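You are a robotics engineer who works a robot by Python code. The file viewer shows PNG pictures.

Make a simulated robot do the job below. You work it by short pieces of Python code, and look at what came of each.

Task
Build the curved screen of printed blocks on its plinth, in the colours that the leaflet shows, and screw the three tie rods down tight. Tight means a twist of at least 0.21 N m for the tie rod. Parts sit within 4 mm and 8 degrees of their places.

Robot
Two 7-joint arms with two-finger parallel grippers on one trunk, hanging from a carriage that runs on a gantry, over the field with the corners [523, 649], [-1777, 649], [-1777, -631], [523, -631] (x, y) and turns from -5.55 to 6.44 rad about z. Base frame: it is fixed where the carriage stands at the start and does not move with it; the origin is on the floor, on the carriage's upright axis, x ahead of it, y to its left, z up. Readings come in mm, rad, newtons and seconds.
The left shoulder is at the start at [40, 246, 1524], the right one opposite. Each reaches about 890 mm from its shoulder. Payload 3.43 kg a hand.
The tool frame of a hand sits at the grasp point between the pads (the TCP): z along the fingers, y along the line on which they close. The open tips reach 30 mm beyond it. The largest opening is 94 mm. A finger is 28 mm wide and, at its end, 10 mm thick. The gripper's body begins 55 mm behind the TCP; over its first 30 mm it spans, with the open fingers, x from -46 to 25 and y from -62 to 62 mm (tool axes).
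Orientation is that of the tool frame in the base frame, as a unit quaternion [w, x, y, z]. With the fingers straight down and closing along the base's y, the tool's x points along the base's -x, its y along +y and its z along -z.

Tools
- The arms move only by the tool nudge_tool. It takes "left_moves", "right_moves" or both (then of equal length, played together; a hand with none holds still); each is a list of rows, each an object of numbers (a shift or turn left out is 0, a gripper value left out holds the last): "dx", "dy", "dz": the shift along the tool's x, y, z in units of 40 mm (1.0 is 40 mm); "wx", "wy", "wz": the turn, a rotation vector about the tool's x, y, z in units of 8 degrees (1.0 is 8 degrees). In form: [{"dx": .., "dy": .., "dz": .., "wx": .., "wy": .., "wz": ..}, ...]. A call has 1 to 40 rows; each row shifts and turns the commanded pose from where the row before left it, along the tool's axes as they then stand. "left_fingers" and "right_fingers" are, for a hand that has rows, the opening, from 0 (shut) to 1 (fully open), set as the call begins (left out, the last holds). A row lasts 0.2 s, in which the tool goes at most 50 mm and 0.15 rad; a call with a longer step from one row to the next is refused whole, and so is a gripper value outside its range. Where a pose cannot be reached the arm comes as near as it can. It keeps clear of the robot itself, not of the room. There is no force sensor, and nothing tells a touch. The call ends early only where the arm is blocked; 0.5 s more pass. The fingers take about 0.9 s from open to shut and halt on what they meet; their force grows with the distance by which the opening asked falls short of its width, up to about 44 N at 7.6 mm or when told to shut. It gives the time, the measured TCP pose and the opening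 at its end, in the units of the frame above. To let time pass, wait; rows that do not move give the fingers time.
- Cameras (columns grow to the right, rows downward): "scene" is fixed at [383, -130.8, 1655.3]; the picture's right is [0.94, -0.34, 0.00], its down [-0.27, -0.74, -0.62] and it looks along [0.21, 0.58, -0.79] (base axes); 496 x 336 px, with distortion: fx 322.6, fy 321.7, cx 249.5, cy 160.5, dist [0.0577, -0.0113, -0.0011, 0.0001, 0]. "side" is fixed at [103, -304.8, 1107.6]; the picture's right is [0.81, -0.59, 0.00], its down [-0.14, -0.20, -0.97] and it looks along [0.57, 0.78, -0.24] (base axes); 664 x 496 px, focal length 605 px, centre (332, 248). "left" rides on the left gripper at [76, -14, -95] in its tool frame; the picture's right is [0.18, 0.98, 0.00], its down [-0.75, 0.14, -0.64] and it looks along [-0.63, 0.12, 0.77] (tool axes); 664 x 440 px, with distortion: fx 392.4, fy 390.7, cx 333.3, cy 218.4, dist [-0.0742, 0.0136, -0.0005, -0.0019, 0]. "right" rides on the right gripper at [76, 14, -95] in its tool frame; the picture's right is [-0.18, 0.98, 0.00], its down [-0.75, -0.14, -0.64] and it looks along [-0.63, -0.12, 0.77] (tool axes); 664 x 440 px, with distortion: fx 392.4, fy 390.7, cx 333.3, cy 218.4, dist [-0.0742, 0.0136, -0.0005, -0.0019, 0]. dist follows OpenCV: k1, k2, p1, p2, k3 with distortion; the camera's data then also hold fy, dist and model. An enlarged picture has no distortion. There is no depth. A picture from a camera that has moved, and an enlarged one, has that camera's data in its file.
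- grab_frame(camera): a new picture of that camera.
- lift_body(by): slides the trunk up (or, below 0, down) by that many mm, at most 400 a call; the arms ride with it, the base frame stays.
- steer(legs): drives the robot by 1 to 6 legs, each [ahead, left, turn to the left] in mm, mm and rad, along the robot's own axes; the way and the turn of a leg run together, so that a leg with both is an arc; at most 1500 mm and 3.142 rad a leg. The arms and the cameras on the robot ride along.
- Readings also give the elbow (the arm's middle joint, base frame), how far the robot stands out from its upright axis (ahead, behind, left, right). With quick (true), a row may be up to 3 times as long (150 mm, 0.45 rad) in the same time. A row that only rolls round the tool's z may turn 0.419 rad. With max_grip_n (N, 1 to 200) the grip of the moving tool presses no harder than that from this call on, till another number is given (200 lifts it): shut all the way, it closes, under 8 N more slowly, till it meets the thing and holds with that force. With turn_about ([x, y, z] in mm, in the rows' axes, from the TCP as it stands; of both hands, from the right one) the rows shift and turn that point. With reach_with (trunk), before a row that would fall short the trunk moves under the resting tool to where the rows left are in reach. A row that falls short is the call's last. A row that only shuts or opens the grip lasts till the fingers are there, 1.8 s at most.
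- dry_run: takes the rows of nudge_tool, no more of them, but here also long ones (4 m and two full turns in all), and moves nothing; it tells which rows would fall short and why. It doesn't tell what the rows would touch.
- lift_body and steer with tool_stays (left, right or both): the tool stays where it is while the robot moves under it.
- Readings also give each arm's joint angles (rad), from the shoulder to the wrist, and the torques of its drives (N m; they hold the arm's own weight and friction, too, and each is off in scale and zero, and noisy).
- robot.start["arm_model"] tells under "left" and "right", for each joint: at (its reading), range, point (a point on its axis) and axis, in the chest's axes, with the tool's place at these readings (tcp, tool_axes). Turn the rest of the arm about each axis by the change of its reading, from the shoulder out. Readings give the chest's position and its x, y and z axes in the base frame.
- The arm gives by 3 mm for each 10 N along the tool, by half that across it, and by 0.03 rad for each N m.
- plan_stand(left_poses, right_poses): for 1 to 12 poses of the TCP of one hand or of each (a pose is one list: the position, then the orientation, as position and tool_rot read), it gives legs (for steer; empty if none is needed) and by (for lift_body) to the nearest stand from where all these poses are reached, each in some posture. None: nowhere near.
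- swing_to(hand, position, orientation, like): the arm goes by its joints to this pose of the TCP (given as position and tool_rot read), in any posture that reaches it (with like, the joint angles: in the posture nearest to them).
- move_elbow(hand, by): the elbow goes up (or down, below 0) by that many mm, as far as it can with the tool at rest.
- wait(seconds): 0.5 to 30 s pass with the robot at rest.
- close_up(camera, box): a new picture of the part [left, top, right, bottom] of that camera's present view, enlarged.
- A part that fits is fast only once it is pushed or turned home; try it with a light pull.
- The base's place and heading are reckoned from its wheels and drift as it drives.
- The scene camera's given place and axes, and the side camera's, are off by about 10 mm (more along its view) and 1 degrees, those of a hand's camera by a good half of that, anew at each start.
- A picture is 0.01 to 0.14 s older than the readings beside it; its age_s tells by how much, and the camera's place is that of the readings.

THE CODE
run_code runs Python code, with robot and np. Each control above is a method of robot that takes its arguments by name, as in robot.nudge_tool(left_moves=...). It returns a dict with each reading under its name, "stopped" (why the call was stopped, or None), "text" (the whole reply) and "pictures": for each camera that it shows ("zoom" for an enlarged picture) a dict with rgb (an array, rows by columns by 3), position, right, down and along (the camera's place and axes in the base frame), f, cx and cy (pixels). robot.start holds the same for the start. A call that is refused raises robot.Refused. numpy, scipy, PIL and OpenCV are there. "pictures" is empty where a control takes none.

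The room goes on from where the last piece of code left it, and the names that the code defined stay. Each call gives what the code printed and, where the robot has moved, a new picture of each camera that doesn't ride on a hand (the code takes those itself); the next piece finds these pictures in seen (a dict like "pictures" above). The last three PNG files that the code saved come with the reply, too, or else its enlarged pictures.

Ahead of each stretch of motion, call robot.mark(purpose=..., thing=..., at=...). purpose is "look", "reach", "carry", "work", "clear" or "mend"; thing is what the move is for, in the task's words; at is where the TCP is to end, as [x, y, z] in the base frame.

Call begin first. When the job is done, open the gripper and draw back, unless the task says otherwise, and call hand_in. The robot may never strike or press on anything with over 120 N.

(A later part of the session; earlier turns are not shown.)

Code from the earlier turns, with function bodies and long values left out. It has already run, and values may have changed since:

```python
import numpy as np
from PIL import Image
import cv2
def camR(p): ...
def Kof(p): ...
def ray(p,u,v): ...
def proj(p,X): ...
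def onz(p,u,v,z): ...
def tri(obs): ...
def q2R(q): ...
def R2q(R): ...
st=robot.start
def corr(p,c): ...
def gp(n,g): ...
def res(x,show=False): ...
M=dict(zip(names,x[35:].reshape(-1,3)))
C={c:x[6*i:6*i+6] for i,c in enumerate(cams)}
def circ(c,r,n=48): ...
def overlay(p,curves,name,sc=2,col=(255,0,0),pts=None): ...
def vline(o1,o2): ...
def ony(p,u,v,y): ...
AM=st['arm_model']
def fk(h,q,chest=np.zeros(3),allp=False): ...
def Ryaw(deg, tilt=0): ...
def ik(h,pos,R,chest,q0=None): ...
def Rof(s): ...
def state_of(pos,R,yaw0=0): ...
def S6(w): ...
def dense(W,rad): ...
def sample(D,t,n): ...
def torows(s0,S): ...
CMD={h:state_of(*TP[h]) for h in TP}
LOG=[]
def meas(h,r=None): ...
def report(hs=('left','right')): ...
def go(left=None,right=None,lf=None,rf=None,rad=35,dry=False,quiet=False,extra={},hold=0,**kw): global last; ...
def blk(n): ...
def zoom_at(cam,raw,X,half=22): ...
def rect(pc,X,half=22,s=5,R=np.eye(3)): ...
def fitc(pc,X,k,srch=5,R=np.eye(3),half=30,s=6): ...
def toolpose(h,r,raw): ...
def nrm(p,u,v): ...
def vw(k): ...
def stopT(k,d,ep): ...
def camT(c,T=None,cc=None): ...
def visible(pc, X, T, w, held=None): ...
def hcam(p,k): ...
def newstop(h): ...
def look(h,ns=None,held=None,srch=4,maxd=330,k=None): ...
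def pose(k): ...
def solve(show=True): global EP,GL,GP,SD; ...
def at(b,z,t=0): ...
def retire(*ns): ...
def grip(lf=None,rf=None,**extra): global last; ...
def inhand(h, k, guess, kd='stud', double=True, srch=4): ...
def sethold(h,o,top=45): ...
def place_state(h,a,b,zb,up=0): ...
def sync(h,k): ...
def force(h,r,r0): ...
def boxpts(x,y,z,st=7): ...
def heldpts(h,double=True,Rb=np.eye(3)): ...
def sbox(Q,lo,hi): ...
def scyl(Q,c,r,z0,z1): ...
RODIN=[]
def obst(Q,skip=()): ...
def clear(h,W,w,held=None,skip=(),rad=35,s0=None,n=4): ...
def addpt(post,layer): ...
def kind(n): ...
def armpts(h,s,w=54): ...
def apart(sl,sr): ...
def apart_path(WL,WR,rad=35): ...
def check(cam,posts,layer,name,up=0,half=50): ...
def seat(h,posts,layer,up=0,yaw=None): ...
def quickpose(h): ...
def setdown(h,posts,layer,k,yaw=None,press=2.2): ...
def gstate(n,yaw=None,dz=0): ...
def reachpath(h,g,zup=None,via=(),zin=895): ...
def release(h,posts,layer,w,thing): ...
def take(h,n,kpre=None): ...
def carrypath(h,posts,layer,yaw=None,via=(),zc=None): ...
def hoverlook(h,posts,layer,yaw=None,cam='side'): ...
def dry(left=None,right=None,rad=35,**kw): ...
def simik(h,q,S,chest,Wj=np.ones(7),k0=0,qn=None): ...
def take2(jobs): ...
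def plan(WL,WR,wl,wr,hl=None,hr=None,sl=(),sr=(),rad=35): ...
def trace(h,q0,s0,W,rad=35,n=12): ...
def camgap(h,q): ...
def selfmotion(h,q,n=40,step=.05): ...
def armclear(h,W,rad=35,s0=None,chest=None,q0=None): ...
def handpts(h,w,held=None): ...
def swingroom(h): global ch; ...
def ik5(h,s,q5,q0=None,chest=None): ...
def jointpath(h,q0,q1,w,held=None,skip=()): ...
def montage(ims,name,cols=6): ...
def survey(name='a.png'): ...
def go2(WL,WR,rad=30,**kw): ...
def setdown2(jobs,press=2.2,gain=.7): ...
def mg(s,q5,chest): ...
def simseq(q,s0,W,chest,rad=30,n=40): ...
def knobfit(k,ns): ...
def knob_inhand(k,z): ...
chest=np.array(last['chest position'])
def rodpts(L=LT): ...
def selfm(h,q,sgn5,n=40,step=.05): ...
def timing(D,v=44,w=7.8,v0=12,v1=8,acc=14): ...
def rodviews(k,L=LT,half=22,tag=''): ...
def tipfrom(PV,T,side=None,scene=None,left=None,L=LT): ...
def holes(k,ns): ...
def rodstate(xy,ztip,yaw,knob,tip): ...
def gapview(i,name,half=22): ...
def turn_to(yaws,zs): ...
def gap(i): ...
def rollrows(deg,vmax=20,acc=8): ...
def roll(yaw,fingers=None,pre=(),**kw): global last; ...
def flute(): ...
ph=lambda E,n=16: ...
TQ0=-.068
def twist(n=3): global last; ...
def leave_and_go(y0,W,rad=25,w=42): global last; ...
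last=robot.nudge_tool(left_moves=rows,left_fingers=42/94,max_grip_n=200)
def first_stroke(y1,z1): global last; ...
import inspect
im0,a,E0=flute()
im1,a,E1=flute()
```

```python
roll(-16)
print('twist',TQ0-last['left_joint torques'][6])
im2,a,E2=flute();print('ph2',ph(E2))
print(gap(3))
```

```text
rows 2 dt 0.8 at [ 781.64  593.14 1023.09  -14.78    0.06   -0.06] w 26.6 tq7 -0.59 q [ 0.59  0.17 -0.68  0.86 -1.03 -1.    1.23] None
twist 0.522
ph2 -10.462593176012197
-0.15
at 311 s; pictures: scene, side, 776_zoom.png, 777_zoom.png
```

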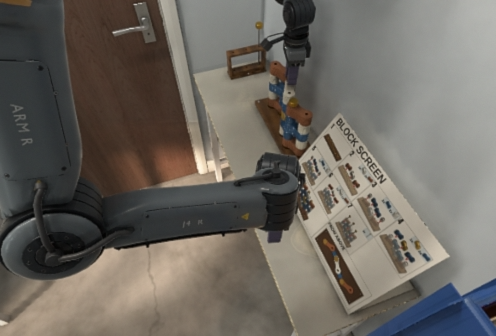

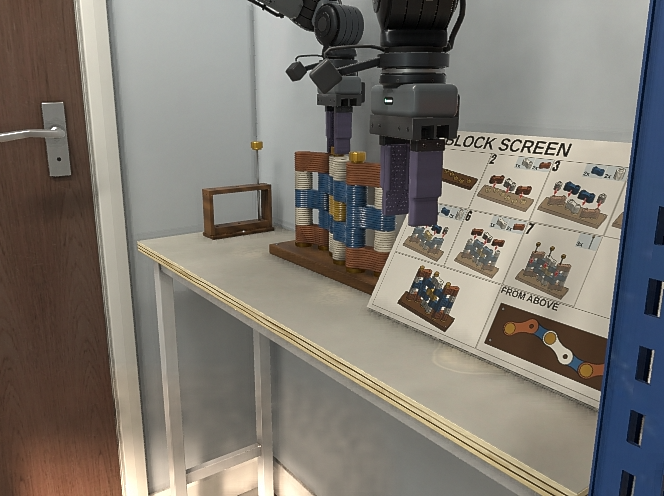

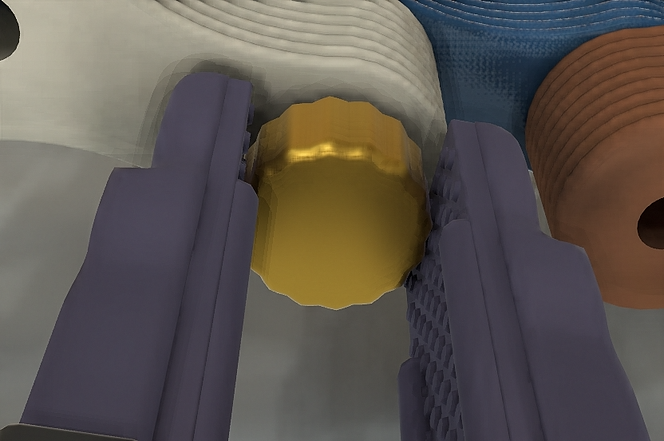

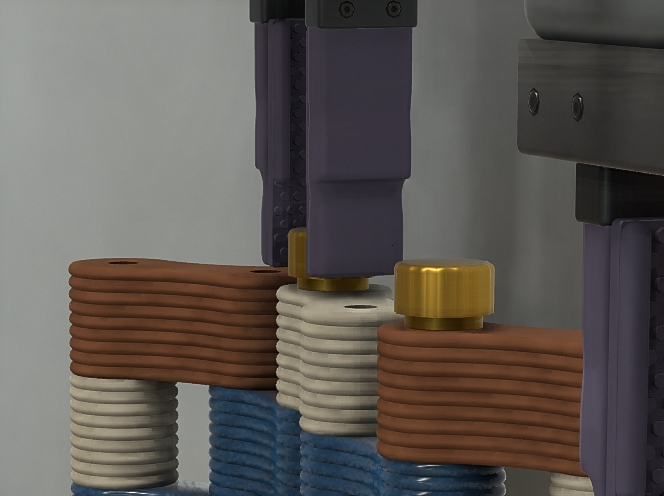

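```python
for c,l in LOG[-60:]:
    if 'left_joint torques' in l and c['left'][2]<1030:
        print(round(l['clock'],1),np.round(c['left'],1),l['left_width'],l['left_joint torques'][6])
Image.fromarray(np.hstack([im1,im2])).save('a.png')
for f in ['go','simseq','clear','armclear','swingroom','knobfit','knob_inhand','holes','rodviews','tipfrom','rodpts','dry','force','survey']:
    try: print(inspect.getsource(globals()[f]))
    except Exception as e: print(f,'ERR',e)
```

```text
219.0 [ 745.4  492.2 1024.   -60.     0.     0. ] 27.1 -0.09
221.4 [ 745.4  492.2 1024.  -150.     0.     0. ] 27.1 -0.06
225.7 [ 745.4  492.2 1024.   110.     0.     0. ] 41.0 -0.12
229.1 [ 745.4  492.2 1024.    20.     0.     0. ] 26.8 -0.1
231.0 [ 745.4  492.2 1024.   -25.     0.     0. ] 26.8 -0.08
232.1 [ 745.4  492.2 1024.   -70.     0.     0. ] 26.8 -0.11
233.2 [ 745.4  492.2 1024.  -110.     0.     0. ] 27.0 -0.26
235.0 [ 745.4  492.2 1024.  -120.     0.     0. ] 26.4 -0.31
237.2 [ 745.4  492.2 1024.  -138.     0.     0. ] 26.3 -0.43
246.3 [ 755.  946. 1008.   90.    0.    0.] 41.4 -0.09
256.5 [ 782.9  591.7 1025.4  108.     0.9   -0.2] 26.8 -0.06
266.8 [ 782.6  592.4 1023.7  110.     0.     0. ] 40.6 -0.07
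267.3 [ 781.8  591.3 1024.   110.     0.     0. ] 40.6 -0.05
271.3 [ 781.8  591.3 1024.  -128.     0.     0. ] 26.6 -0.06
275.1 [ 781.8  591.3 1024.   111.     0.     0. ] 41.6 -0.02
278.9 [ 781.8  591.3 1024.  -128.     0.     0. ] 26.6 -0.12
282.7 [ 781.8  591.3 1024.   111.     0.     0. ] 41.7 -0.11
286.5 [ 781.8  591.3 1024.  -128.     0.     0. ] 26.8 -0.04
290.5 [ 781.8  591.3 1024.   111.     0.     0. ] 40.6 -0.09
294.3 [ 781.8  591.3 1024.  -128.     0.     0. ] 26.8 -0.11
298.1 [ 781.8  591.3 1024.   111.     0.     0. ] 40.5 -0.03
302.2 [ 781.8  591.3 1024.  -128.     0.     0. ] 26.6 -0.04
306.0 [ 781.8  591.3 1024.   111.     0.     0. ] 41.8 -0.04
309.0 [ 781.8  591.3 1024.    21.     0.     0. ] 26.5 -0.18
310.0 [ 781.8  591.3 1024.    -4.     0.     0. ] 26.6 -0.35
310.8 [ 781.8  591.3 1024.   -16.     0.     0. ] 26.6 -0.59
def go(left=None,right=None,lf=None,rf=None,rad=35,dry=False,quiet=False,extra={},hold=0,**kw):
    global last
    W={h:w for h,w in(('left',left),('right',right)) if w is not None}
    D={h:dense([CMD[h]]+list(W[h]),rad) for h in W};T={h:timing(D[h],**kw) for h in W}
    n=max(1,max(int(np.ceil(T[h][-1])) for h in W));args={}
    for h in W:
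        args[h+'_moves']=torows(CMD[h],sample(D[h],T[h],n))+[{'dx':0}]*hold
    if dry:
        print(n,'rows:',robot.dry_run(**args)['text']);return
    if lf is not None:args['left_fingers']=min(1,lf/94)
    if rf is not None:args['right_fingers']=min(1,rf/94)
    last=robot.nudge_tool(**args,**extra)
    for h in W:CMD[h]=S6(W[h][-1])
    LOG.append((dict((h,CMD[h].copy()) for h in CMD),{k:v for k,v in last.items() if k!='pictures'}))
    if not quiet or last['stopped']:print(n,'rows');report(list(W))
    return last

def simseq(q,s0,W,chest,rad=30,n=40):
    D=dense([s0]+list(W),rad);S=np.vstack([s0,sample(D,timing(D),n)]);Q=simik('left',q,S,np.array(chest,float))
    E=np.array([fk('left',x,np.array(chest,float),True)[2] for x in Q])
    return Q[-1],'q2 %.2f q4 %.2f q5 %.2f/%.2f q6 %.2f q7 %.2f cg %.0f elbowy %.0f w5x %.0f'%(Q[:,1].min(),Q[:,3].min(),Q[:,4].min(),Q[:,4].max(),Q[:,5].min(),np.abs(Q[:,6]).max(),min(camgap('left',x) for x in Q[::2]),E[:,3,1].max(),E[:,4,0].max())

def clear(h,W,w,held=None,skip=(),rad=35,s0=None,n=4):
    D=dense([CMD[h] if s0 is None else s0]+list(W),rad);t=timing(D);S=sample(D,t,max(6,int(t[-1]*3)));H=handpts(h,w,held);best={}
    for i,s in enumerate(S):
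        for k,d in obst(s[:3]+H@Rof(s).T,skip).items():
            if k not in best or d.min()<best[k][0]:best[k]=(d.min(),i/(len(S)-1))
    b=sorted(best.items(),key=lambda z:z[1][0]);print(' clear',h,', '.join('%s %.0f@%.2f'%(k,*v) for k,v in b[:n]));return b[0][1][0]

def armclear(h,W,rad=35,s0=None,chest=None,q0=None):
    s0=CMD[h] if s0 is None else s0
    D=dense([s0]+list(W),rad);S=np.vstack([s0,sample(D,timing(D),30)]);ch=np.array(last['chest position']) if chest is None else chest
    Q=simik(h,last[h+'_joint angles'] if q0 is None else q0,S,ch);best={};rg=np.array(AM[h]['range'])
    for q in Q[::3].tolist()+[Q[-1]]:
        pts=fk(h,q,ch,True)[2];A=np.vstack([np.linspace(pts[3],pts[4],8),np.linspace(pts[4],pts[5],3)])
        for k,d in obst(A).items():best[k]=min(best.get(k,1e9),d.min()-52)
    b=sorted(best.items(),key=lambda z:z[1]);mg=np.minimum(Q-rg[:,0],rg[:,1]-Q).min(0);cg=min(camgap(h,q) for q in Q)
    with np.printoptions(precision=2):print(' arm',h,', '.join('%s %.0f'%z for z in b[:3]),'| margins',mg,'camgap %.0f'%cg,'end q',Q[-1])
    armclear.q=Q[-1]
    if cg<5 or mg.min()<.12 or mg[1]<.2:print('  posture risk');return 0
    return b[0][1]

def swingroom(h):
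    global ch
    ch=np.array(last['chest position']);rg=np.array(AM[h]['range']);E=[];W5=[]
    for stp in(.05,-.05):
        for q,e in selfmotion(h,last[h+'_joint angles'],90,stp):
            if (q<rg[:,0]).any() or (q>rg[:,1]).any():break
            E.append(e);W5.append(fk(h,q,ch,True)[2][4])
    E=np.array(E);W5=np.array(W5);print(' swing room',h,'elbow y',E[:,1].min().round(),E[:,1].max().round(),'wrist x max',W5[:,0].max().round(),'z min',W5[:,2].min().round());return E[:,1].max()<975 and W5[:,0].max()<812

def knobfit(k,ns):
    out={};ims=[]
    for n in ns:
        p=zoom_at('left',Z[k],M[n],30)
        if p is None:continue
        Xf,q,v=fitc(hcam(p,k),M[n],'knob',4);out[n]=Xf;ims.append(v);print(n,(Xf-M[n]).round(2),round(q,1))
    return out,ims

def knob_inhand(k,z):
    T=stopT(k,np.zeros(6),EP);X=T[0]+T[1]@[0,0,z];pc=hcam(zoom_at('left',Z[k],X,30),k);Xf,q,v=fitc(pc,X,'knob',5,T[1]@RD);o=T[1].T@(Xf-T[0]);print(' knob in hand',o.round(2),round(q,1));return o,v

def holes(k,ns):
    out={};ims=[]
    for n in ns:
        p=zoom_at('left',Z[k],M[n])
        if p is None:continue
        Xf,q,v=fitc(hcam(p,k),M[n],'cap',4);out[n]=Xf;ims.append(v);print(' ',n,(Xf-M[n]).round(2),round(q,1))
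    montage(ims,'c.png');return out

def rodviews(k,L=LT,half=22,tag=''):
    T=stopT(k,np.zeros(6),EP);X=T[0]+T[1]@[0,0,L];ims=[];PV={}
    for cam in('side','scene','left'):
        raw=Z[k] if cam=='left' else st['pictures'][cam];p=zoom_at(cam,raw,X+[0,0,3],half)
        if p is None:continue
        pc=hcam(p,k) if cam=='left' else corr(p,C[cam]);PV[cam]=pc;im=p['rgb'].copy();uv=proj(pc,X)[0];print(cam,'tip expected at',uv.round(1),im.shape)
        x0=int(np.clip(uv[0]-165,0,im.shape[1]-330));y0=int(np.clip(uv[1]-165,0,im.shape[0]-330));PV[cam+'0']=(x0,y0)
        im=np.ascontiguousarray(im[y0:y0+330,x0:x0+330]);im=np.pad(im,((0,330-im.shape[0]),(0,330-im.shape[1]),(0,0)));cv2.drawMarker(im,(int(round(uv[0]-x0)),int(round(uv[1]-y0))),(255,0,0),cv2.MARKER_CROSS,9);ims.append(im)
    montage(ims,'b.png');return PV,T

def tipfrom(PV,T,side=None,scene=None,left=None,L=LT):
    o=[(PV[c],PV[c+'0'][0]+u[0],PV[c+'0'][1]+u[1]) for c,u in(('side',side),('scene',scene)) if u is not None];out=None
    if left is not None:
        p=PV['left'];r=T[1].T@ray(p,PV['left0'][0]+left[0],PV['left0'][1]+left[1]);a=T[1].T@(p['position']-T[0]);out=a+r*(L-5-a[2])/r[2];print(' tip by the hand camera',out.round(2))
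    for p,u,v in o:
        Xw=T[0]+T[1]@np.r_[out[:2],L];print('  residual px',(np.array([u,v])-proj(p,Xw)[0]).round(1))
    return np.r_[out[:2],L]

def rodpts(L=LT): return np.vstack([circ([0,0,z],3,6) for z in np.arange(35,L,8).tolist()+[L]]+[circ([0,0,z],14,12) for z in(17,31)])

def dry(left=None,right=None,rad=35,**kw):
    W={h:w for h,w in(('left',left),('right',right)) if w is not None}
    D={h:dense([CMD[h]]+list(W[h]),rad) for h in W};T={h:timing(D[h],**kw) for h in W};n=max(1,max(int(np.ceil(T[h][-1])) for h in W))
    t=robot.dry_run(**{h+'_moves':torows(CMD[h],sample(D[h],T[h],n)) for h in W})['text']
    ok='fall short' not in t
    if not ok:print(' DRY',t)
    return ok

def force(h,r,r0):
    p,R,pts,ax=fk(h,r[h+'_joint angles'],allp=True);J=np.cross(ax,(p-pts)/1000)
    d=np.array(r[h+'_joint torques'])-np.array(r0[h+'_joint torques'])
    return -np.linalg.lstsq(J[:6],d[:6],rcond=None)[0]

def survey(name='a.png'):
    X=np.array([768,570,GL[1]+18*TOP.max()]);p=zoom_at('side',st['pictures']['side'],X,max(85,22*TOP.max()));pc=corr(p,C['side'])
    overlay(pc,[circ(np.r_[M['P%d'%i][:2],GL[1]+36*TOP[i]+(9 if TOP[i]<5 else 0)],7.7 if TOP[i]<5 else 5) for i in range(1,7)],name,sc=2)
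at 311 s; pictures: a.png
```

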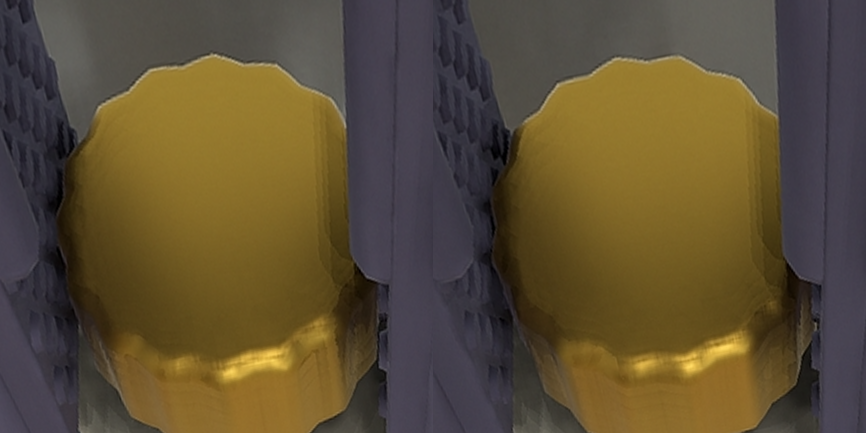

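```python
RODIN.append(3)
im_,a,E_=im2,a,E2
K=M['K3'].copy();K[0]+=.6;print(K)
c=CMD['left'].copy();q0=np.array(last['left_joint angles'])
for W in ([[c[0],c[1],1075,-10,0,0],[770,760,1104,60,0,0],[K[0],K[1],1104,90,0,0]],
          [[c[0],c[1],1075,10,0,0],[770,720,1104,75,0,0],[K[0],K[1],1104,90,0,0]],
          [[c[0],c[1],1075,0,0,0],[K[0]-15,K[1]-150,1104,80,0,0],[K[0],K[1],1104,90,0,0]]):
    q,t=simseq(q0,c,W,chest,rad=25,n=60);print(t,np.round(q,2))
    clear('left',W,42,rad=25);armclear('left',W,rad=25)
    ch2=np.array(chest)-[0,0,70]
    q2,t=simseq(q,np.r_[K[:2],1034,90,0,0],[[K[0],K[1],K[2]+17,90,0,0]],ch2);print('  down',t,np.round(q2,2))
    q3,t=simseq(q2,np.r_[K[:2],K[2]+17+70,90,0,0],[[K[0],K[1],1145,90,0,0],[745,770,1145,100,0,0]],chest);print('  out',t,np.round(q3,2))
    q4,t=simseq(q3,np.r_[745,770,1145,100,0,0],[[745,770,1215,105,0,0],[772,694,1215,108,0,0],[772,694,1026,108,0,0]],chest);print('  in',t,np.round(q4,2))
    print(dry(W,rad=25))
print(AM['left']['range'])
r=CMD['right'].copy();clear('right',[r-[0,0,70,0,0,0]],94)
print(last['right_width'],last['chest position'])
```

```text
[808.15 942.92 991.09]
q2 0.18 q4 0.71 q5 -1.55/-1.05 q6 -1.36 q7 2.45 cg 68 elbowy 863 w5x 783 [ 0.59  0.49  0.12  0.71 -1.11 -1.2   2.26]
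 clear left wall 4@1.00, knob3 6@0.04, post3 9@0.00, post4 10@0.00
 arm left far 7, wall 10, knob3 152 | margins [ 1.58  0.58  1.9   0.68 -0.08  0.65  0.56] camgap 68 end q [ 0.59  0.49  0.12  0.72 -1.1  -1.21  2.26]
  posture risk
  down q2 0.49 q4 0.64 q5 -1.10/-0.98 q6 -1.20 q7 2.26 cg 100 elbowy 863 w5x 750 [ 0.6   0.49  0.05  0.64 -0.98 -1.13  2.17]
  out q2 0.24 q4 0.65 q5 -2.15/-0.99 q6 -1.55 q7 3.71 cg 98 elbowy 863 w5x 773 [ 0.48  0.24  0.09  1.18 -2.15 -1.36  3.71]
  in q2 0.14 q4 1.01 q5 -2.31/-1.03 q6 -1.45 q7 4.23 cg 86 elbowy 812 w5x 817 [ 0.41  0.26 -0.31  1.01 -1.03 -1.15  3.06]
True
q2 0.05 q4 0.77 q5 -1.37/-1.02 q6 -1.60 q7 2.39 cg 68 elbowy 852 w5x 776 [ 0.56  0.44  0.23  0.77 -1.02 -1.3   2.14]
 clear left wall 4@1.00, knob3 6@0.10, post3 6@0.00, post4 7@0.00
 arm left wall 10, far 13, knob3 146 | margins [1.51 0.46 1.9  0.73 0.09 0.41 0.59] camgap 68 end q [ 0.56  0.44  0.23  0.76 -1.03 -1.29  2.15]
  posture risk
  down q2 0.44 q4 0.69 q5 -1.02/-0.90 q6 -1.30 q7 2.14 cg 92 elbowy 852 w5x 743 [ 0.56  0.45  0.16  0.69 -0.9  -1.21  2.06]
  out q2 -0.19 q4 0.70 q5 -1.50/-0.92 q6 -1.97 q7 2.57 cg 73 elbowy 852 w5x 744 [ 0.39 -0.19  0.73  1.43 -1.49 -1.97  2.57]
  in q2 -0.39 q4 1.03 q5 -1.50/-0.98 q6 -2.18 q7 3.16 cg 59 elbowy 773 w5x 747 [ 0.38  0.23 -0.24  1.03 -0.98 -1.2   2.98]
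True
q2 0.16 q4 0.74 q5 -1.37/-1.05 q6 -1.45 q7 2.42 cg 68 elbowy 857 w5x 781 [ 0.57  0.46  0.18  0.74 -1.07 -1.26  2.2 ]
 clear left wall 4@1.00, knob3 6@0.07, post3 7@0.00, post4 7@0.00
 arm left wall 10, far 10, knob3 148 | margins [1.59 0.56 1.9  0.71 0.1  0.56 0.58] camgap 68 end q [ 0.57  0.46  0.18  0.74 -1.07 -1.25  2.2 ]
  posture risk
  down q2 0.46 q4 0.66 q5 -1.06/-0.94 q6 -1.25 q7 2.20 cg 96 elbowy 857 w5x 746 [ 0.58  0.47  0.11  0.66 -0.94 -1.17  2.11]
  out q2 -0.25 q4 0.67 q5 -1.77/-0.95 q6 -2.10 q7 2.73 cg 68 elbowy 857 w5x 749 [ 0.49 -0.25  0.9   1.36 -1.69 -2.1   2.66]
  in q2 -2.07 q4 -3.76 q5 -15.32/-1.51 q6 -4.09 q7 8.33 cg 7 elbowy 1008 w5x 787 [-12.27  -2.07  -4.48  -0.9  -15.32  -1.53  -8.33]
True
[[-1.15192, 2.96706], [-0.40143, 2.56563], [-2.56563, 2.56563], [0.03491, 2.51327], [-1.46608, 1.46608], [-2.00713, 2.00713], [-3.00197, 3.00197]]
 clear right table 124@1.00, leaflet 153@1.00, plinth 266@1.00, wall 276@0.00
49.6 [276.4, 456.0, 1624.3]
at 311 s; pictures: scene, side
```

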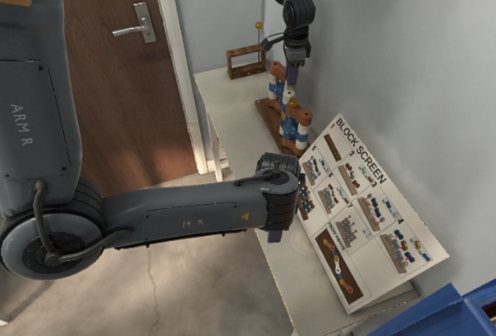

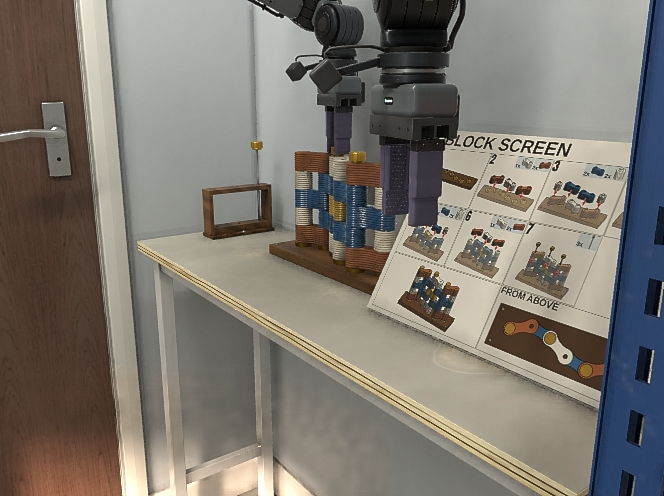

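```python
s=CMD['left'];R_=Rof(s)
X=s[:3]+[0,0,140];p=zoom_at('side',st['pictures']['side'],X,150);pc=corr(p,C['side'])
overlay(pc,[s[:3]+circ([0,0,z],r,48)@R_.T for z,r in((-112,40),(-155,56),(-190,58),(-230,56))],'a.png',sc=2)
pp,RR,pts,ax=fk('left',last['left_joint angles'],np.array(chest),True);print(np.round(pts,0),np.round(ax,2))
out=[]
for cam in('side','scene'):
    X=np.array([872,1060,1000.]);p=zoom_at(cam,st['pictures'][cam],X,260);pc=corr(p,C[cam])
    L=[np.linspace([872,1060,760],[872,1060,1300],40),np.linspace([872,700,781],[872,1060,781],40),np.linspace([600,1060,781],[872,1060,781],40)]
    im=p['rgb'].copy()
    for l in L:
        for u in proj(pc,l):cv2.circle(im,tuple(np.round(u).astype(int)),1,(255,0,0),-1)
    out.append(im)
Image.fromarray(out[0]).save('b.png');Image.fromarray(out[1]).save('c.png')
```

```text
[[ 315.  628. 1625.]
 [ 315.  701. 1625.]
 [ 370.  719. 1542.]
 [ 523.  741. 1359.]
 [ 775.  657. 1255.]
 [ 780.  591. 1212.]
 [ 780.  592. 1157.]] [[ 0.   -1.    0.  ]
 [ 0.83  0.    0.56]
 [-0.55 -0.17  0.82]
 [-0.45 -0.76 -0.46]
 [ 0.05 -0.54  0.84]
 [-1.   -0.08 -0.  ]
 [ 0.   -0.    1.  ]]
Traceback (most recent call last):
  File "code136", line 7, in <module>
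    X=np.array([872,1060,1000.]);p=zoom_at(cam,st['pictures'][cam],X,260);pc=corr(p,C[cam])
                                                                             ~~~~^^^^^^^^^^
  File "code12", line 29, in corr
    q=dict(p);R=camR(p);q['position']=p['position']+R.T@c[3:];R2=Ro.from_rotvec(c[:3]).as_matrix()@R
TypeError: 'NoneType' object is not iterable
at 311 s; pictures: a.png
```

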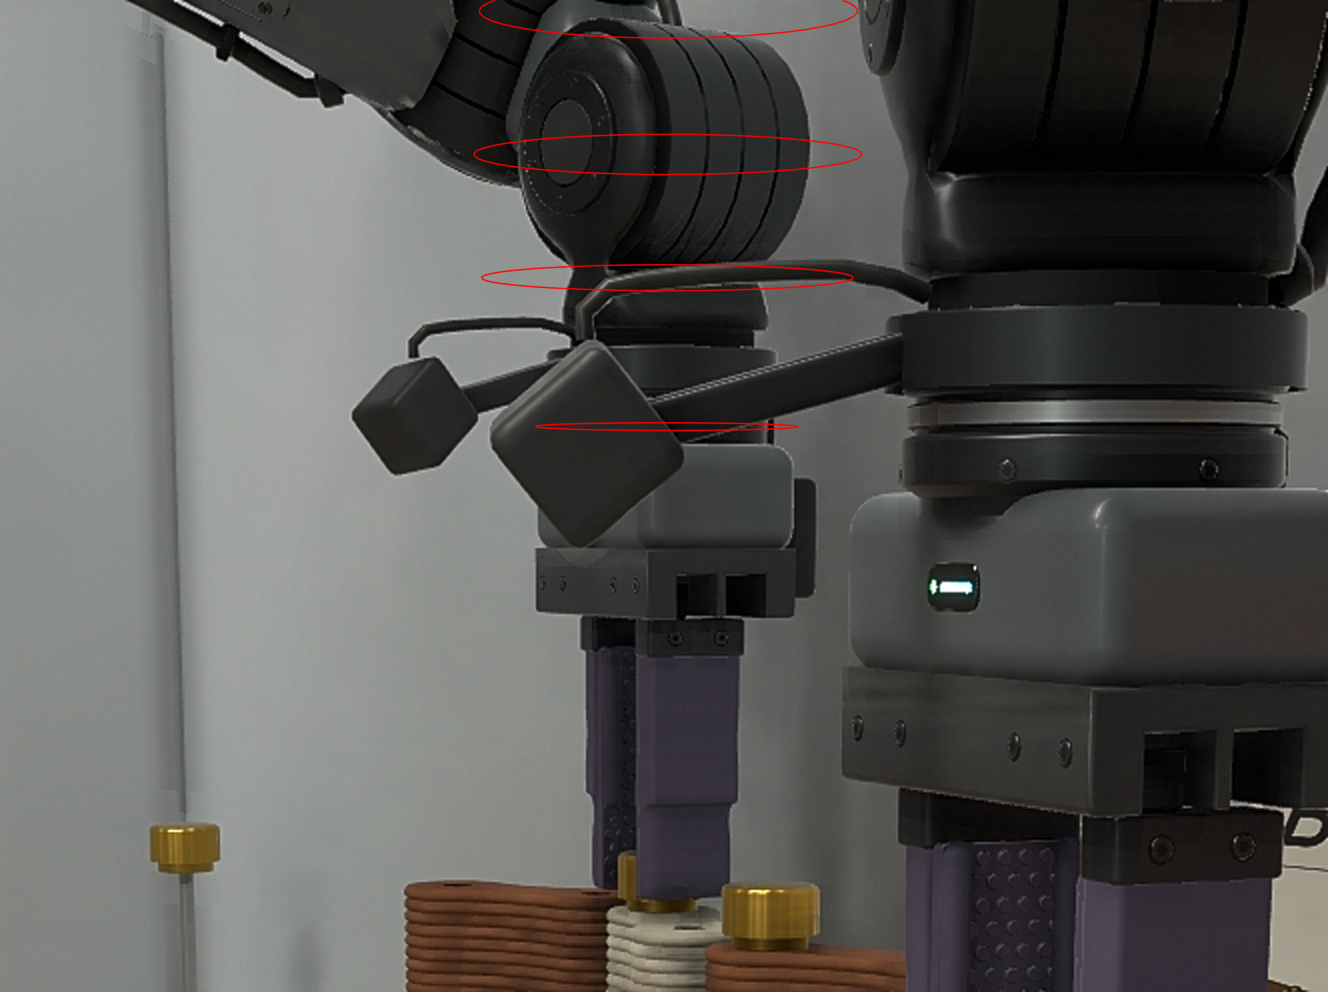

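```python
c=CMD['left'].copy();ch1=np.array(chest,float)
for y0 in (60,90,110):
  for dz in (70,):
    ch2=ch1-[0,0,dz]
    s0=np.r_[c[:3],y0,0,0];qa,t=simseq(q0,c,[s0],ch1,n=60)
    W=[[c[0],c[1],1075,y0,0,0],[K[0]-20,K[1]-120,1034+dz,90,0,0],[K[0],K[1],1034+dz,90,0,0]]
    q,t=simseq(qa,s0,W,ch1,rad=25,n=60);print(y0,dz,t,np.round(q,2))
    q2,t=simseq(q,np.r_[K[:2],1034,90,0,0],[[K[0],K[1],K[2]+17,90,0,0]],ch2);print('  down',t,np.round(q2,2))
    q3,t=simseq(q2,np.r_[K[:2],K[2]+17+dz,90,0,0],[[K[0],K[1],1145,90,0,0],[770,770,1145,90,0,0]],ch1);print('  out',t,np.round(q3,2))
    q4,t=simseq(q3,np.r_[770,770,1145,90,0,0],[[770,765,1215,90,0,0],[772,694,1215,90,0,0]],ch1);print('  hover',t,np.round(q4,2))
    q5,t=simseq(q4,np.r_[772,694,1215,90,0,0],[[772,694,1026,115,0,0]],ch1);print('  in',t,np.round(q5,2))
    q6,t=simseq(q5,np.r_[772,694,1026,115,0,0],[[772,694,1026,-135,0,0]],ch1,n=80);print('  stroke',t,np.round(q6,2))
    q7,t=simseq(q6,np.r_[772,694,1026,-135,0,0],[[772,694,1026,115,0,0]],ch1,n=80);print('  back',t,np.round(q7,2))
```

```text
60 70 q2 0.02 q4 0.87 q5 -0.89/-0.71 q6 -1.59 q7 2.06 cg 76 elbowy 829 w5x 738 [ 0.5   0.35  0.37  0.87 -0.81 -1.42  1.88]
  down q2 0.35 q4 0.78 q5 -0.81/-0.73 q6 -1.42 q7 1.88 cg 77 elbowy 834 w5x 733 [ 0.51  0.38  0.29  0.78 -0.73 -1.32  1.84]
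  out q2 -0.07 q4 0.79 q5 -0.98/-0.74 q6 -1.80 q7 2.12 cg 68 elbowy 834 w5x 733 [ 0.31 -0.07  0.45  1.45 -0.98 -1.8   2.12]
  hover q2 -0.27 q4 1.45 q5 -0.98/-0.96 q6 -2.04 q7 2.14 cg 54 elbowy 691 w5x 711 [ 0.34 -0.27  0.42  1.63 -0.96 -2.03  2.14]
  in q2 -0.26 q4 1.13 q5 -0.96/-0.63 q6 -2.03 q7 2.65 cg 58 elbowy 737 w5x 711 [ 0.27  0.11 -0.06  1.13 -0.63 -1.36  2.65]
  stroke q2 0.11 q4 0.96 q5 -1.14/-0.64 q6 -1.36 q7 2.64 cg 66 elbowy 831 w5x 780 [ 0.81  0.48 -1.27  0.99 -1.09 -0.48 -0.5 ]
  back q2 0.12 q4 0.96 q5 -1.14/-0.64 q6 -1.36 q7 2.67 cg 66 elbowy 831 w5x 780 [ 0.28  0.12 -0.06  1.13 -0.64 -1.36  2.67]
90 70 q2 -0.01 q4 0.90 q5 -0.78/-0.48 q6 -1.60 q7 2.29 cg 73 elbowy 823 w5x 731 [ 0.49  0.33  0.39  0.9  -0.74 -1.44  1.81]
  down q2 0.33 q4 0.80 q5 -0.74/-0.68 q6 -1.44 q7 1.81 cg 73 elbowy 829 w5x 732 [ 0.5   0.36  0.32  0.8  -0.68 -1.35  1.78]
  out q2 -0.06 q4 0.81 q5 -0.88/-0.68 q6 -1.79 q7 2.04 cg 65 elbowy 828 w5x 732 [ 0.29 -0.06  0.42  1.47 -0.87 -1.79  2.04]
  hover q2 -0.24 q4 1.48 q5 -0.87/-0.85 q6 -2.01 q7 2.08 cg 53 elbowy 694 w5x 709 [ 0.32 -0.24  0.36  1.65 -0.85 -2.01  2.08]
  in q2 -0.23 q4 1.15 q5 -0.85/-0.54 q6 -2.00 q7 2.56 cg 57 elbowy 731 w5x 708 [ 0.26  0.09 -0.04  1.15 -0.54 -1.38  2.56]
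  stroke q2 0.09 q4 0.96 q5 -1.14/-0.55 q6 -1.38 q7 2.55 cg 63 elbowy 830 w5x 780 [ 0.79  0.47 -1.22  0.98 -1.1  -0.51 -0.53]
  back q2 0.10 q4 0.96 q5 -1.14/-0.56 q6 -1.38 q7 2.57 cg 63 elbowy 830 w5x 780 [ 0.26  0.1  -0.04  1.15 -0.56 -1.38  2.57]
110 70 q2 -0.03 q4 0.91 q5 -0.74/-0.32 q6 -1.60 q7 2.46 cg 71 elbowy 820 w5x 730 [ 0.49  0.32  0.4   0.91 -0.71 -1.45  1.77]
  down q2 0.32 q4 0.81 q5 -0.71/-0.65 q6 -1.45 q7 1.77 cg 71 elbowy 826 w5x 731 [ 0.5   0.35  0.33  0.81 -0.65 -1.36  1.75]
  out q2 -0.05 q4 0.82 q5 -0.82/-0.65 q6 -1.78 q7 2.00 cg 63 elbowy 826 w5x 731 [ 0.28 -0.05  0.4   1.48 -0.81 -1.78  2.  ]
  hover q2 -0.22 q4 1.49 q5 -0.82/-0.79 q6 -2.00 q7 2.05 cg 52 elbowy 695 w5x 707 [ 0.31 -0.22  0.34  1.66 -0.79 -2.    2.05]
  in q2 -0.22 q4 1.16 q5 -0.79/-0.50 q6 -1.99 q7 2.51 cg 57 elbowy 728 w5x 707 [ 0.25  0.08 -0.03  1.16 -0.5  -1.38  2.51]
  stroke q2 0.08 q4 0.96 q5 -1.14/-0.51 q6 -1.38 q7 2.50 cg 62 elbowy 829 w5x 780 [ 0.78  0.47 -1.19  0.98 -1.1  -0.53 -0.54]
  back q2 0.09 q4 0.96 q5 -1.14/-0.51 q6 -1.38 q7 2.53 cg 62 elbowy 829 w5x 780 [ 0.25  0.09 -0.04  1.16 -0.51 -1.38  2.53]
at 311 s; pictures: none, as the robot has not moved
```

```python
dz=70;ch2=ch1-[0,0,dz]
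for y0 in (60,90):
  s0=np.r_[c[:3],y0,0,0];qa,t=simseq(q0,c,[s0],ch1,n=60)
  W=[[c[0],c[1],1075,y0,0,0],[K[0]-20,K[1]-120,1034+dz,90,0,0],[K[0],K[1],1034+dz,90,0,0]]
  q,t=simseq(qa,s0,W,ch1,rad=25,n=60)
  q2,t=simseq(q,np.r_[K[:2],1034,90,0,0],[[K[0],K[1],K[2]+17,90,0,0]],ch2)
  for yh in (90,70,50,30):
   for xm,ym in ((770,770),(800,770)):
    q3,t3=simseq(q2,np.r_[K[:2],K[2]+17+dz,90,0,0],[[K[0],K[1],1145,90,0,0],[xm,ym,1145,yh,0,0]],ch1)
    q4,t=simseq(q3,np.r_[xm,ym,1145,yh,0,0],[[xm,ym-5,1215,yh,0,0],[772,694,1215,yh,0,0]],ch1);print(y0,yh,xm,'out',t3[:40],'| hover',t,np.round(q4,2))
    q5,t=simseq(q4,np.r_[772,694,1215,yh,0,0],[[772,694,1026,min(110,yh+40),0,0]],ch1);print('      in',t,np.round(q5,2))
```

```text
60 90 770 out q2 -0.07 q4 0.79 q5 -0.98/-0.74 q6 -1.80 | hover q2 -0.27 q4 1.45 q5 -0.98/-0.96 q6 -2.04 q7 2.14 cg 54 elbowy 691 w5x 711 [ 0.34 -0.27  0.42  1.63 -0.96 -2.03  2.14]
      in q2 -0.26 q4 1.13 q5 -0.96/-0.66 q6 -2.03 q7 2.59 cg 58 elbowy 739 w5x 711 [ 0.28  0.12 -0.06  1.13 -0.66 -1.36  2.59]
60 90 800 out q2 -0.00 q4 0.79 q5 -0.95/-0.74 q6 -1.75 | hover q2 -0.26 q4 1.33 q5 -0.94/-0.92 q6 -2.03 q7 2.13 cg 56 elbowy 710 w5x 733 [ 0.34 -0.26  0.41  1.63 -0.93 -2.03  2.13]
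      in q2 -0.26 q4 1.13 q5 -0.93/-0.64 q6 -2.02 q7 2.57 cg 58 elbowy 738 w5x 711 [ 0.27  0.11 -0.06  1.13 -0.64 -1.36  2.57]
60 70 770 out q2 -0.08 q4 0.79 q5 -1.15/-0.74 q6 -1.83 | hover q2 -0.32 q4 1.41 q5 -1.15/-1.11 q6 -2.08 q7 1.89 cg 42 elbowy 688 w5x 716 [ 0.39 -0.32  0.51  1.6  -1.12 -2.08  1.88]
      in q2 -0.31 q4 1.12 q5 -1.12/-0.67 q6 -2.07 q7 2.61 cg 47 elbowy 740 w5x 716 [ 0.28  0.12 -0.07  1.12 -0.67 -1.35  2.61]
60 70 800 out q2 -0.00 q4 0.79 q5 -1.09/-0.74 q6 -1.76 | hover q2 -0.31 q4 1.29 q5 -1.11/-1.09 q6 -2.07 q7 1.92 cg 45 elbowy 711 w5x 739 [ 0.38 -0.31  0.51  1.6  -1.1  -2.07  1.87]
      in q2 -0.31 q4 1.13 q5 -1.10/-0.66 q6 -2.07 q7 2.60 cg 47 elbowy 740 w5x 716 [ 0.28  0.12 -0.06  1.13 -0.66 -1.35  2.6 ]
60 50 770 out q2 -0.09 q4 0.79 q5 -1.32/-0.74 q6 -1.86 | hover q2 -0.36 q4 1.37 q5 -1.32/-1.25 q6 -2.13 q7 1.66 cg 29 elbowy 684 w5x 721 [ 0.44 -0.36  0.61  1.57 -1.26 -2.13  1.6 ]
      in q2 -0.36 q4 1.09 q5 -1.28/-0.79 q6 -2.12 q7 2.39 cg 34 elbowy 750 w5x 726 [ 0.31  0.16 -0.11  1.09 -0.79 -1.32  2.39]
60 50 800 out q2 -0.00 q4 0.79 q5 -1.27/-0.74 q6 -1.77 | hover q2 -0.36 q4 1.23 q5 -1.28/-1.25 q6 -2.13 q7 1.71 cg 32 elbowy 713 w5x 747 [ 0.44 -0.36  0.61  1.57 -1.26 -2.13  1.6 ]
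      in q2 -0.36 q4 1.09 q5 -1.27/-0.78 q6 -2.12 q7 2.39 cg 34 elbowy 750 w5x 726 [ 0.31  0.15 -0.11  1.09 -0.78 -1.32  2.39]
60 30 770 out q2 -0.11 q4 0.79 q5 -1.48/-0.74 q6 -1.91 | hover q2 -0.40 q4 1.32 q5 -1.47/-1.37 q6 -2.19 q7 1.42 cg 3 elbowy 679 w5x 725 [ 0.49 -0.4   0.71  1.54 -1.38 -2.19  1.31]
      in q2 -0.40 q4 1.07 q5 -1.45/-0.88 q6 -2.18 q7 2.16 cg 15 elbowy 759 w5x 739 [ 0.34  0.19 -0.15  1.07 -0.88 -1.27  2.16]
60 30 800 out q2 0.01 q4 0.79 q5 -1.44/-0.74 q6 -1.79  | hover q2 -0.41 q4 1.16 q5 -1.45/-1.38 q6 -2.19 q7 1.51 cg 11 elbowy 715 w5x 757 [ 0.49 -0.41  0.72  1.54 -1.4  -2.19  1.32]
      in q2 -0.40 q4 1.06 q5 -1.47/-0.89 q6 -2.19 q7 2.18 cg 14 elbowy 760 w5x 741 [ 0.34  0.19 -0.16  1.06 -0.89 -1.27  2.18]
90 90 770 out q2 -0.06 q4 0.81 q5 -0.88/-0.68 q6 -1.79 | hover q2 -0.24 q4 1.48 q5 -0.87/-0.85 q6 -2.01 q7 2.08 cg 53 elbowy 694 w5x 709 [ 0.32 -0.24  0.36  1.65 -0.85 -2.01  2.08]
      in q2 -0.23 q4 1.14 q5 -0.85/-0.57 q6 -2.00 q7 2.50 cg 57 elbowy 733 w5x 708 [ 0.26  0.1  -0.04  1.14 -0.57 -1.37  2.5 ]
90 90 800 out q2 -0.00 q4 0.81 q5 -0.85/-0.68 q6 -1.74 | hover q2 -0.23 q4 1.36 q5 -0.83/-0.82 q6 -2.01 q7 2.07 cg 55 elbowy 710 w5x 731 [ 0.31 -0.23  0.35  1.65 -0.83 -2.01  2.07]
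      in q2 -0.23 q4 1.15 q5 -0.83/-0.56 q6 -2.00 q7 2.48 cg 57 elbowy 732 w5x 708 [ 0.26  0.09 -0.04  1.15 -0.56 -1.38  2.48]
90 70 770 out q2 -0.07 q4 0.81 q5 -1.04/-0.68 q6 -1.81 | hover q2 -0.28 q4 1.44 q5 -1.04/-1.01 q6 -2.05 q7 1.82 cg 41 elbowy 690 w5x 713 [ 0.36 -0.28  0.45  1.62 -1.01 -2.05  1.82]
      in q2 -0.28 q4 1.14 q5 -1.01/-0.59 q6 -2.04 q7 2.52 cg 46 elbowy 734 w5x 713 [ 0.26  0.1  -0.05  1.14 -0.59 -1.37  2.52]
90 70 800 out q2 -0.00 q4 0.81 q5 -0.99/-0.68 q6 -1.75 | hover q2 -0.28 q4 1.32 q5 -1.00/-0.99 q6 -2.04 q7 1.83 cg 44 elbowy 711 w5x 735 [ 0.35 -0.28  0.45  1.62 -1.   -2.04  1.82]
      in q2 -0.28 q4 1.14 q5 -1.00/-0.58 q6 -2.04 q7 2.51 cg 46 elbowy 733 w5x 713 [ 0.26  0.1  -0.05  1.14 -0.58 -1.37  2.51]
90 50 770 out q2 -0.08 q4 0.81 q5 -1.21/-0.68 q6 -1.84 | hover q2 -0.33 q4 1.40 q5 -1.21/-1.16 q6 -2.09 q7 1.58 cg 28 elbowy 687 w5x 718 [ 0.4  -0.33  0.55  1.59 -1.17 -2.09  1.56]
      in q2 -0.33 q4 1.11 q5 -1.17/-0.71 q6 -2.09 q7 2.31 cg 33 elbowy 744 w5x 719 [ 0.29  0.13 -0.08  1.11 -0.71 -1.34  2.31]
90 50 800 out q2 -0.00 q4 0.81 q5 -1.16/-0.68 q6 -1.76 | hover q2 -0.33 q4 1.27 q5 -1.17/-1.15 q6 -2.09 q7 1.62 cg 31 elbowy 712 w5x 742 [ 0.4  -0.33  0.54  1.59 -1.16 -2.09  1.56]
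      in q2 -0.33 q4 1.11 q5 -1.17/-0.71 q6 -2.09 q7 2.30 cg 33 elbowy 744 w5x 719 [ 0.29  0.13 -0.08  1.11 -0.71 -1.34  2.3 ]
90 30 770 out q2 -0.10 q4 0.82 q5 -1.37/-0.69 q6 -1.88 | hover q2 -0.38 q4 1.35 q5 -1.37/-1.29 q6 -2.15 q7 1.35 cg 6 elbowy 683 w5x 723 [ 0.45 -0.38  0.64  1.56 -1.3  -2.15  1.28]
      in q2 -0.37 q4 1.08 q5 -1.33/-0.82 q6 -2.14 q7 2.09 cg 18 elbowy 753 w5x 730 [ 0.32  0.17 -0.12  1.08 -0.82 -1.3   2.09]
90 30 800 out q2 0.00 q4 0.82 q5 -1.33/-0.69 q6 -1.78  | hover q2 -0.38 q4 1.21 q5 -1.34/-1.30 q6 -2.15 q7 1.42 cg 14 elbowy 713 w5x 751 [ 0.46 -0.38  0.65  1.56 -1.31 -2.15  1.28]
      in q2 -0.38 q4 1.08 q5 -1.34/-0.83 q6 -2.15 q7 2.10 cg 18 elbowy 754 w5x 731 [ 0.32  0.17 -0.12  1.08 -0.83 -1.3   2.1 ]
at 311 s; pictures: none, as the robot has not moved
```

```python
for y0 in (60,90,110):
  s0=np.r_[c[:3],y0,0,0];qa,t=simseq(q0,c,[s0],ch1,n=60)
  for route in ([[K[0]-20,K[1]-120,1034+dz,90,0,0]],[[K[0]-20,K[1]-200,1034+dz,min(y0,100),0,0]],[[740,850,1034+dz,110,0,0]]):
    W=[[c[0],c[1],1075,y0,0,0]]+route+[[K[0],K[1],1034+dz,90,0,0]]
    q,t=simseq(qa,s0,W,ch1,rad=25,n=60)
    q2,t=simseq(q,np.r_[K[:2],1034,90,0,0],[[K[0],K[1],K[2]+17,90,0,0]],ch2)
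    for yh in (105,116):
      xm,ym=770,770
      q3,t3=simseq(q2,np.r_[K[:2],K[2]+17+dz,90,0,0],[[K[0],K[1],1145,90,0,0],[xm,ym,1145,yh,0,0]],ch1)
      q4,t=simseq(q3,np.r_[xm,ym,1145,yh,0,0],[[xm,ym-5,1215,yh,0,0],[772,694,1215,yh,0,0]],ch1);print(y0,route[0][:2],yh,'| hover',t,np.round(q4,2))
for y in (110,114,116,118,120,-128,-132,-135,-138,-141):
    print(y,round(870-(np.r_[772,694,1024]+handpts('left',42)@Rof([0,0,0,y,0,0]).T)[:,0].max(),1),' post3:',round(870-(np.r_[782,694,1024]+handpts('left',42)@Rof([0,0,0,y,0,0]).T)[:,0].max(),1))
```

```text
60 [np.float64(788.1496015315334), np.float64(822.9151915617647)] 105 | hover q2 -0.23 q4 1.48 q5 -0.85/-0.83 q6 -2.01 q7 2.33 cg 62 elbowy 694 w5x 708 [ 0.31 -0.23  0.36  1.65 -0.83 -2.01  2.33]
60 [np.float64(788.1496015315334), np.float64(822.9151915617647)] 116 | hover q2 -0.21 q4 1.50 q5 -0.76/-0.74 q6 -1.99 q7 2.47 cg 67 elbowy 696 w5x 706 [ 0.29 -0.21  0.31  1.66 -0.74 -1.99  2.47]
60 [np.float64(788.1496015315334), np.float64(742.9151915617647)] 105 | hover q2 -0.23 q4 1.48 q5 -0.86/-0.84 q6 -2.01 q7 2.33 cg 62 elbowy 694 w5x 708 [ 0.31 -0.23  0.36  1.65 -0.84 -2.01  2.33]
60 [np.float64(788.1496015315334), np.float64(742.9151915617647)] 116 | hover q2 -0.21 q4 1.49 q5 -0.77/-0.74 q6 -1.99 q7 2.47 cg 67 elbowy 696 w5x 706 [ 0.3  -0.21  0.31  1.66 -0.74 -1.99  2.47]
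60 [740, 850] 105 | hover q2 -0.22 q4 1.48 q5 -0.82/-0.80 q6 -2.00 q7 2.31 cg 62 elbowy 694 w5x 707 [ 0.31 -0.22  0.34  1.66 -0.8  -2.    2.31]
60 [740, 850] 116 | hover q2 -0.20 q4 1.50 q5 -0.73/-0.70 q6 -1.99 q7 2.45 cg 66 elbowy 696 w5x 705 [ 0.29 -0.2   0.29  1.67 -0.7  -1.99  2.45]
90 [np.float64(788.1496015315334), np.float64(822.9151915617647)] 105 | hover q2 -0.20 q4 1.50 q5 -0.74/-0.72 q6 -1.99 q7 2.27 cg 61 elbowy 696 w5x 706 [ 0.29 -0.2   0.3   1.67 -0.72 -1.99  2.27]
90 [np.float64(788.1496015315334), np.float64(822.9151915617647)] 116 | hover q2 -0.17 q4 1.51 q5 -0.65/-0.62 q6 -1.98 q7 2.40 cg 66 elbowy 698 w5x 704 [ 0.28 -0.17  0.26  1.68 -0.62 -1.98  2.4 ]
90 [np.float64(788.1496015315334), np.float64(742.9151915617647)] 105 | hover q2 -0.20 q4 1.50 q5 -0.74/-0.71 q6 -1.99 q7 2.26 cg 61 elbowy 696 w5x 706 [ 0.29 -0.2   0.3   1.67 -0.71 -1.99  2.26]
90 [np.float64(788.1496015315334), np.float64(742.9151915617647)] 116 | hover q2 -0.17 q4 1.51 q5 -0.64/-0.62 q6 -1.98 q7 2.40 cg 66 elbowy 698 w5x 704 [ 0.28 -0.17  0.25  1.68 -0.62 -1.98  2.4 ]
90 [740, 850] 105 | hover q2 -0.19 q4 1.50 q5 -0.70/-0.68 q6 -1.99 q7 2.25 cg 60 elbowy 697 w5x 705 [ 0.28 -0.19  0.28  1.67 -0.68 -1.98  2.25]
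90 [740, 850] 116 | hover q2 -0.16 q4 1.52 q5 -0.61/-0.59 q6 -1.97 q7 2.38 cg 65 elbowy 699 w5x 703 [ 0.27 -0.16  0.24  1.68 -0.59 -1.97  2.38]
110 [np.float64(788.1496015315334), np.float64(822.9151915617647)] 105 | hover q2 -0.19 q4 1.51 q5 -0.69/-0.66 q6 -1.98 q7 2.24 cg 60 elbowy 697 w5x 704 [ 0.28 -0.19  0.27  1.67 -0.66 -1.98  2.24]
110 [np.float64(788.1496015315334), np.float64(822.9151915617647)] 116 | hover q2 -0.16 q4 1.52 q5 -0.59/-0.57 q6 -1.97 q7 2.37 cg 65 elbowy 699 w5x 703 [ 0.27 -0.16  0.23  1.68 -0.57 -1.97  2.37]
110 [np.float64(788.1496015315334), np.float64(742.9151915617647)] 105 | hover q2 -0.19 q4 1.51 q5 -0.69/-0.66 q6 -1.98 q7 2.23 cg 60 elbowy 697 w5x 704 [ 0.28 -0.19  0.27  1.67 -0.66 -1.98  2.23]
110 [np.float64(788.1496015315334), np.float64(742.9151915617647)] 116 | hover q2 -0.16 q4 1.52 q5 -0.59/-0.57 q6 -1.97 q7 2.37 cg 65 elbowy 699 w5x 703 [ 0.27 -0.16  0.23  1.68 -0.57 -1.97  2.37]
110 [740, 850] 105 | hover q2 -0.17 q4 1.51 q5 -0.65/-0.62 q6 -1.98 q7 2.21 cg 60 elbowy 698 w5x 704 [ 0.28 -0.17  0.26  1.68 -0.62 -1.98  2.21]
110 [740, 850] 116 | hover q2 -0.15 q4 1.52 q5 -0.55/-0.53 q6 -1.97 q7 2.35 cg 65 elbowy 700 w5x 702 [ 0.26 -0.15  0.21  1.69 -0.53 -1.97  2.35]
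110 27.0  post3: 17.0
114 21.1  post3: 11.1
116 18.3  post3: 8.3
118 15.6  post3: 5.6
120 13.0  post3: 3.0
-128 25.6  post3: 15.6
-132 20.4  post3: 10.4
-135 16.7  post3: 6.7
-138 13.2  post3: 3.2
-141 10.0  post3: -0.0
at 311 s; pictures: none, as the robot has not moved
```

```python
for W in ([[c[0],c[1],1062,50,0,0],[c[0],c[1]+50,1095,95,0,0],[K[0]-20,K[1]-120,1104,95,0,0],[K[0],K[1],1104,90,0,0]],
          [[c[0],c[1],1062,70,0,0],[c[0]-5,c[1]+40,1095,105,0,0],[K[0]-40,K[1]-120,1104,105,0,0],[K[0],K[1],1104,90,0,0]]):
    q,t=simseq(q0,c,W,ch1,rad=20,n=80);print(t,np.round(q,2));clear('left',W,42,rad=20,n=6);D=dense([c]+W,20);print('rows',timing(D)[-1],dry(W,rad=20))
    q2,t=simseq(q,np.r_[K[:2],1034,90,0,0],[[K[0],K[1],K[2]+17,90,0,0]],ch2)
    xm,ym,yh=770,770,114
    q3,t3=simseq(q2,np.r_[K[:2],K[2]+17+dz,90,0,0],[[K[0],K[1],1145,90,0,0],[xm,ym,1145,yh,0,0]],ch1)
    q4,t=simseq(q3,np.r_[xm,ym,1145,yh,0,0],[[xm,ym-5,1213,yh,0,0],[772,694,1213,yh,0,0]],ch1);print('| hover',t,np.round(q4,2))
```

```text
q2 -0.01 q4 0.85 q5 -1.04/-0.76 q6 -1.60 q7 2.38 cg 68 elbowy 833 w5x 775 [ 0.51  0.37  0.35  0.85 -0.86 -1.4   1.93]
 clear left wall 4@1.00, post3 5@0.00, post4 6@0.00, knob3 6@0.18, post2 8@0.00, far 50@1.00
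rows 26.56129523059891 True
| hover q2 -0.23 q4 1.48 q5 -0.86/-0.84 q6 -2.00 q7 2.49 cg 67 elbowy 694 w5x 708 [ 0.31 -0.23  0.36  1.65 -0.84 -2.    2.49]
q2 -0.02 q4 0.86 q5 -1.04/-0.63 q6 -1.63 q7 2.46 cg 68 elbowy 829 w5x 775 [ 0.5   0.35  0.37  0.87 -0.81 -1.42  1.88]
 clear left wall 4@1.00, post3 5@0.00, post4 5@0.00, knob3 6@0.17, post2 8@0.00, far 50@1.00
rows 28.226318816725605 True
| hover q2 -0.21 q4 1.49 q5 -0.78/-0.75 q6 -1.99 q7 2.45 cg 66 elbowy 695 w5x 706 [ 0.3  -0.21  0.31  1.66 -0.75 -1.99  2.45]
at 311 s; pictures: scene, side
```

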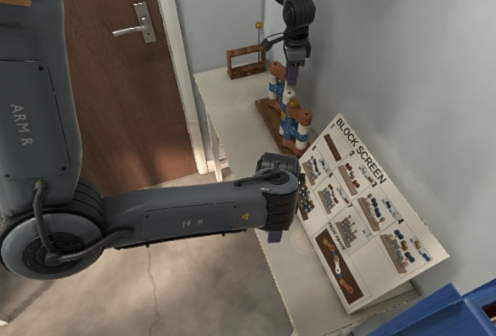

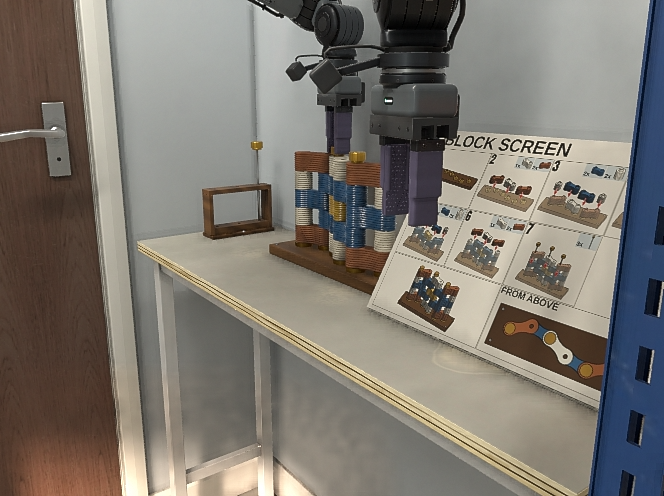

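```python
out=[]
for cam,nm in(('side','a.png'),('scene','b.png')):
    X=np.array([850,980,860.]);p=zoom_at(cam,st['pictures'][cam],X,150)
    if p is None:print(cam,'none');continue
    pc=corr(p,C[cam])
    L=[np.linspace([872,1060,760],[872,1060,1300],40),np.linspace([872,700,781],[872,1060,781],30),np.linspace([600,1060,781],[872,1060,781],30)]
    im=cv2.resize(p['rgb'],None,fx=2,fy=2,interpolation=cv2.INTER_CUBIC)
    for l in L:
        for u in proj(pc,l):cv2.circle(im,tuple(np.round(u*2+.5).astype(int)),2,(255,0,0),-1)
    Image.fromarray(im).save(nm)
```

```text
at 311 s; pictures: a.png, b.png
```

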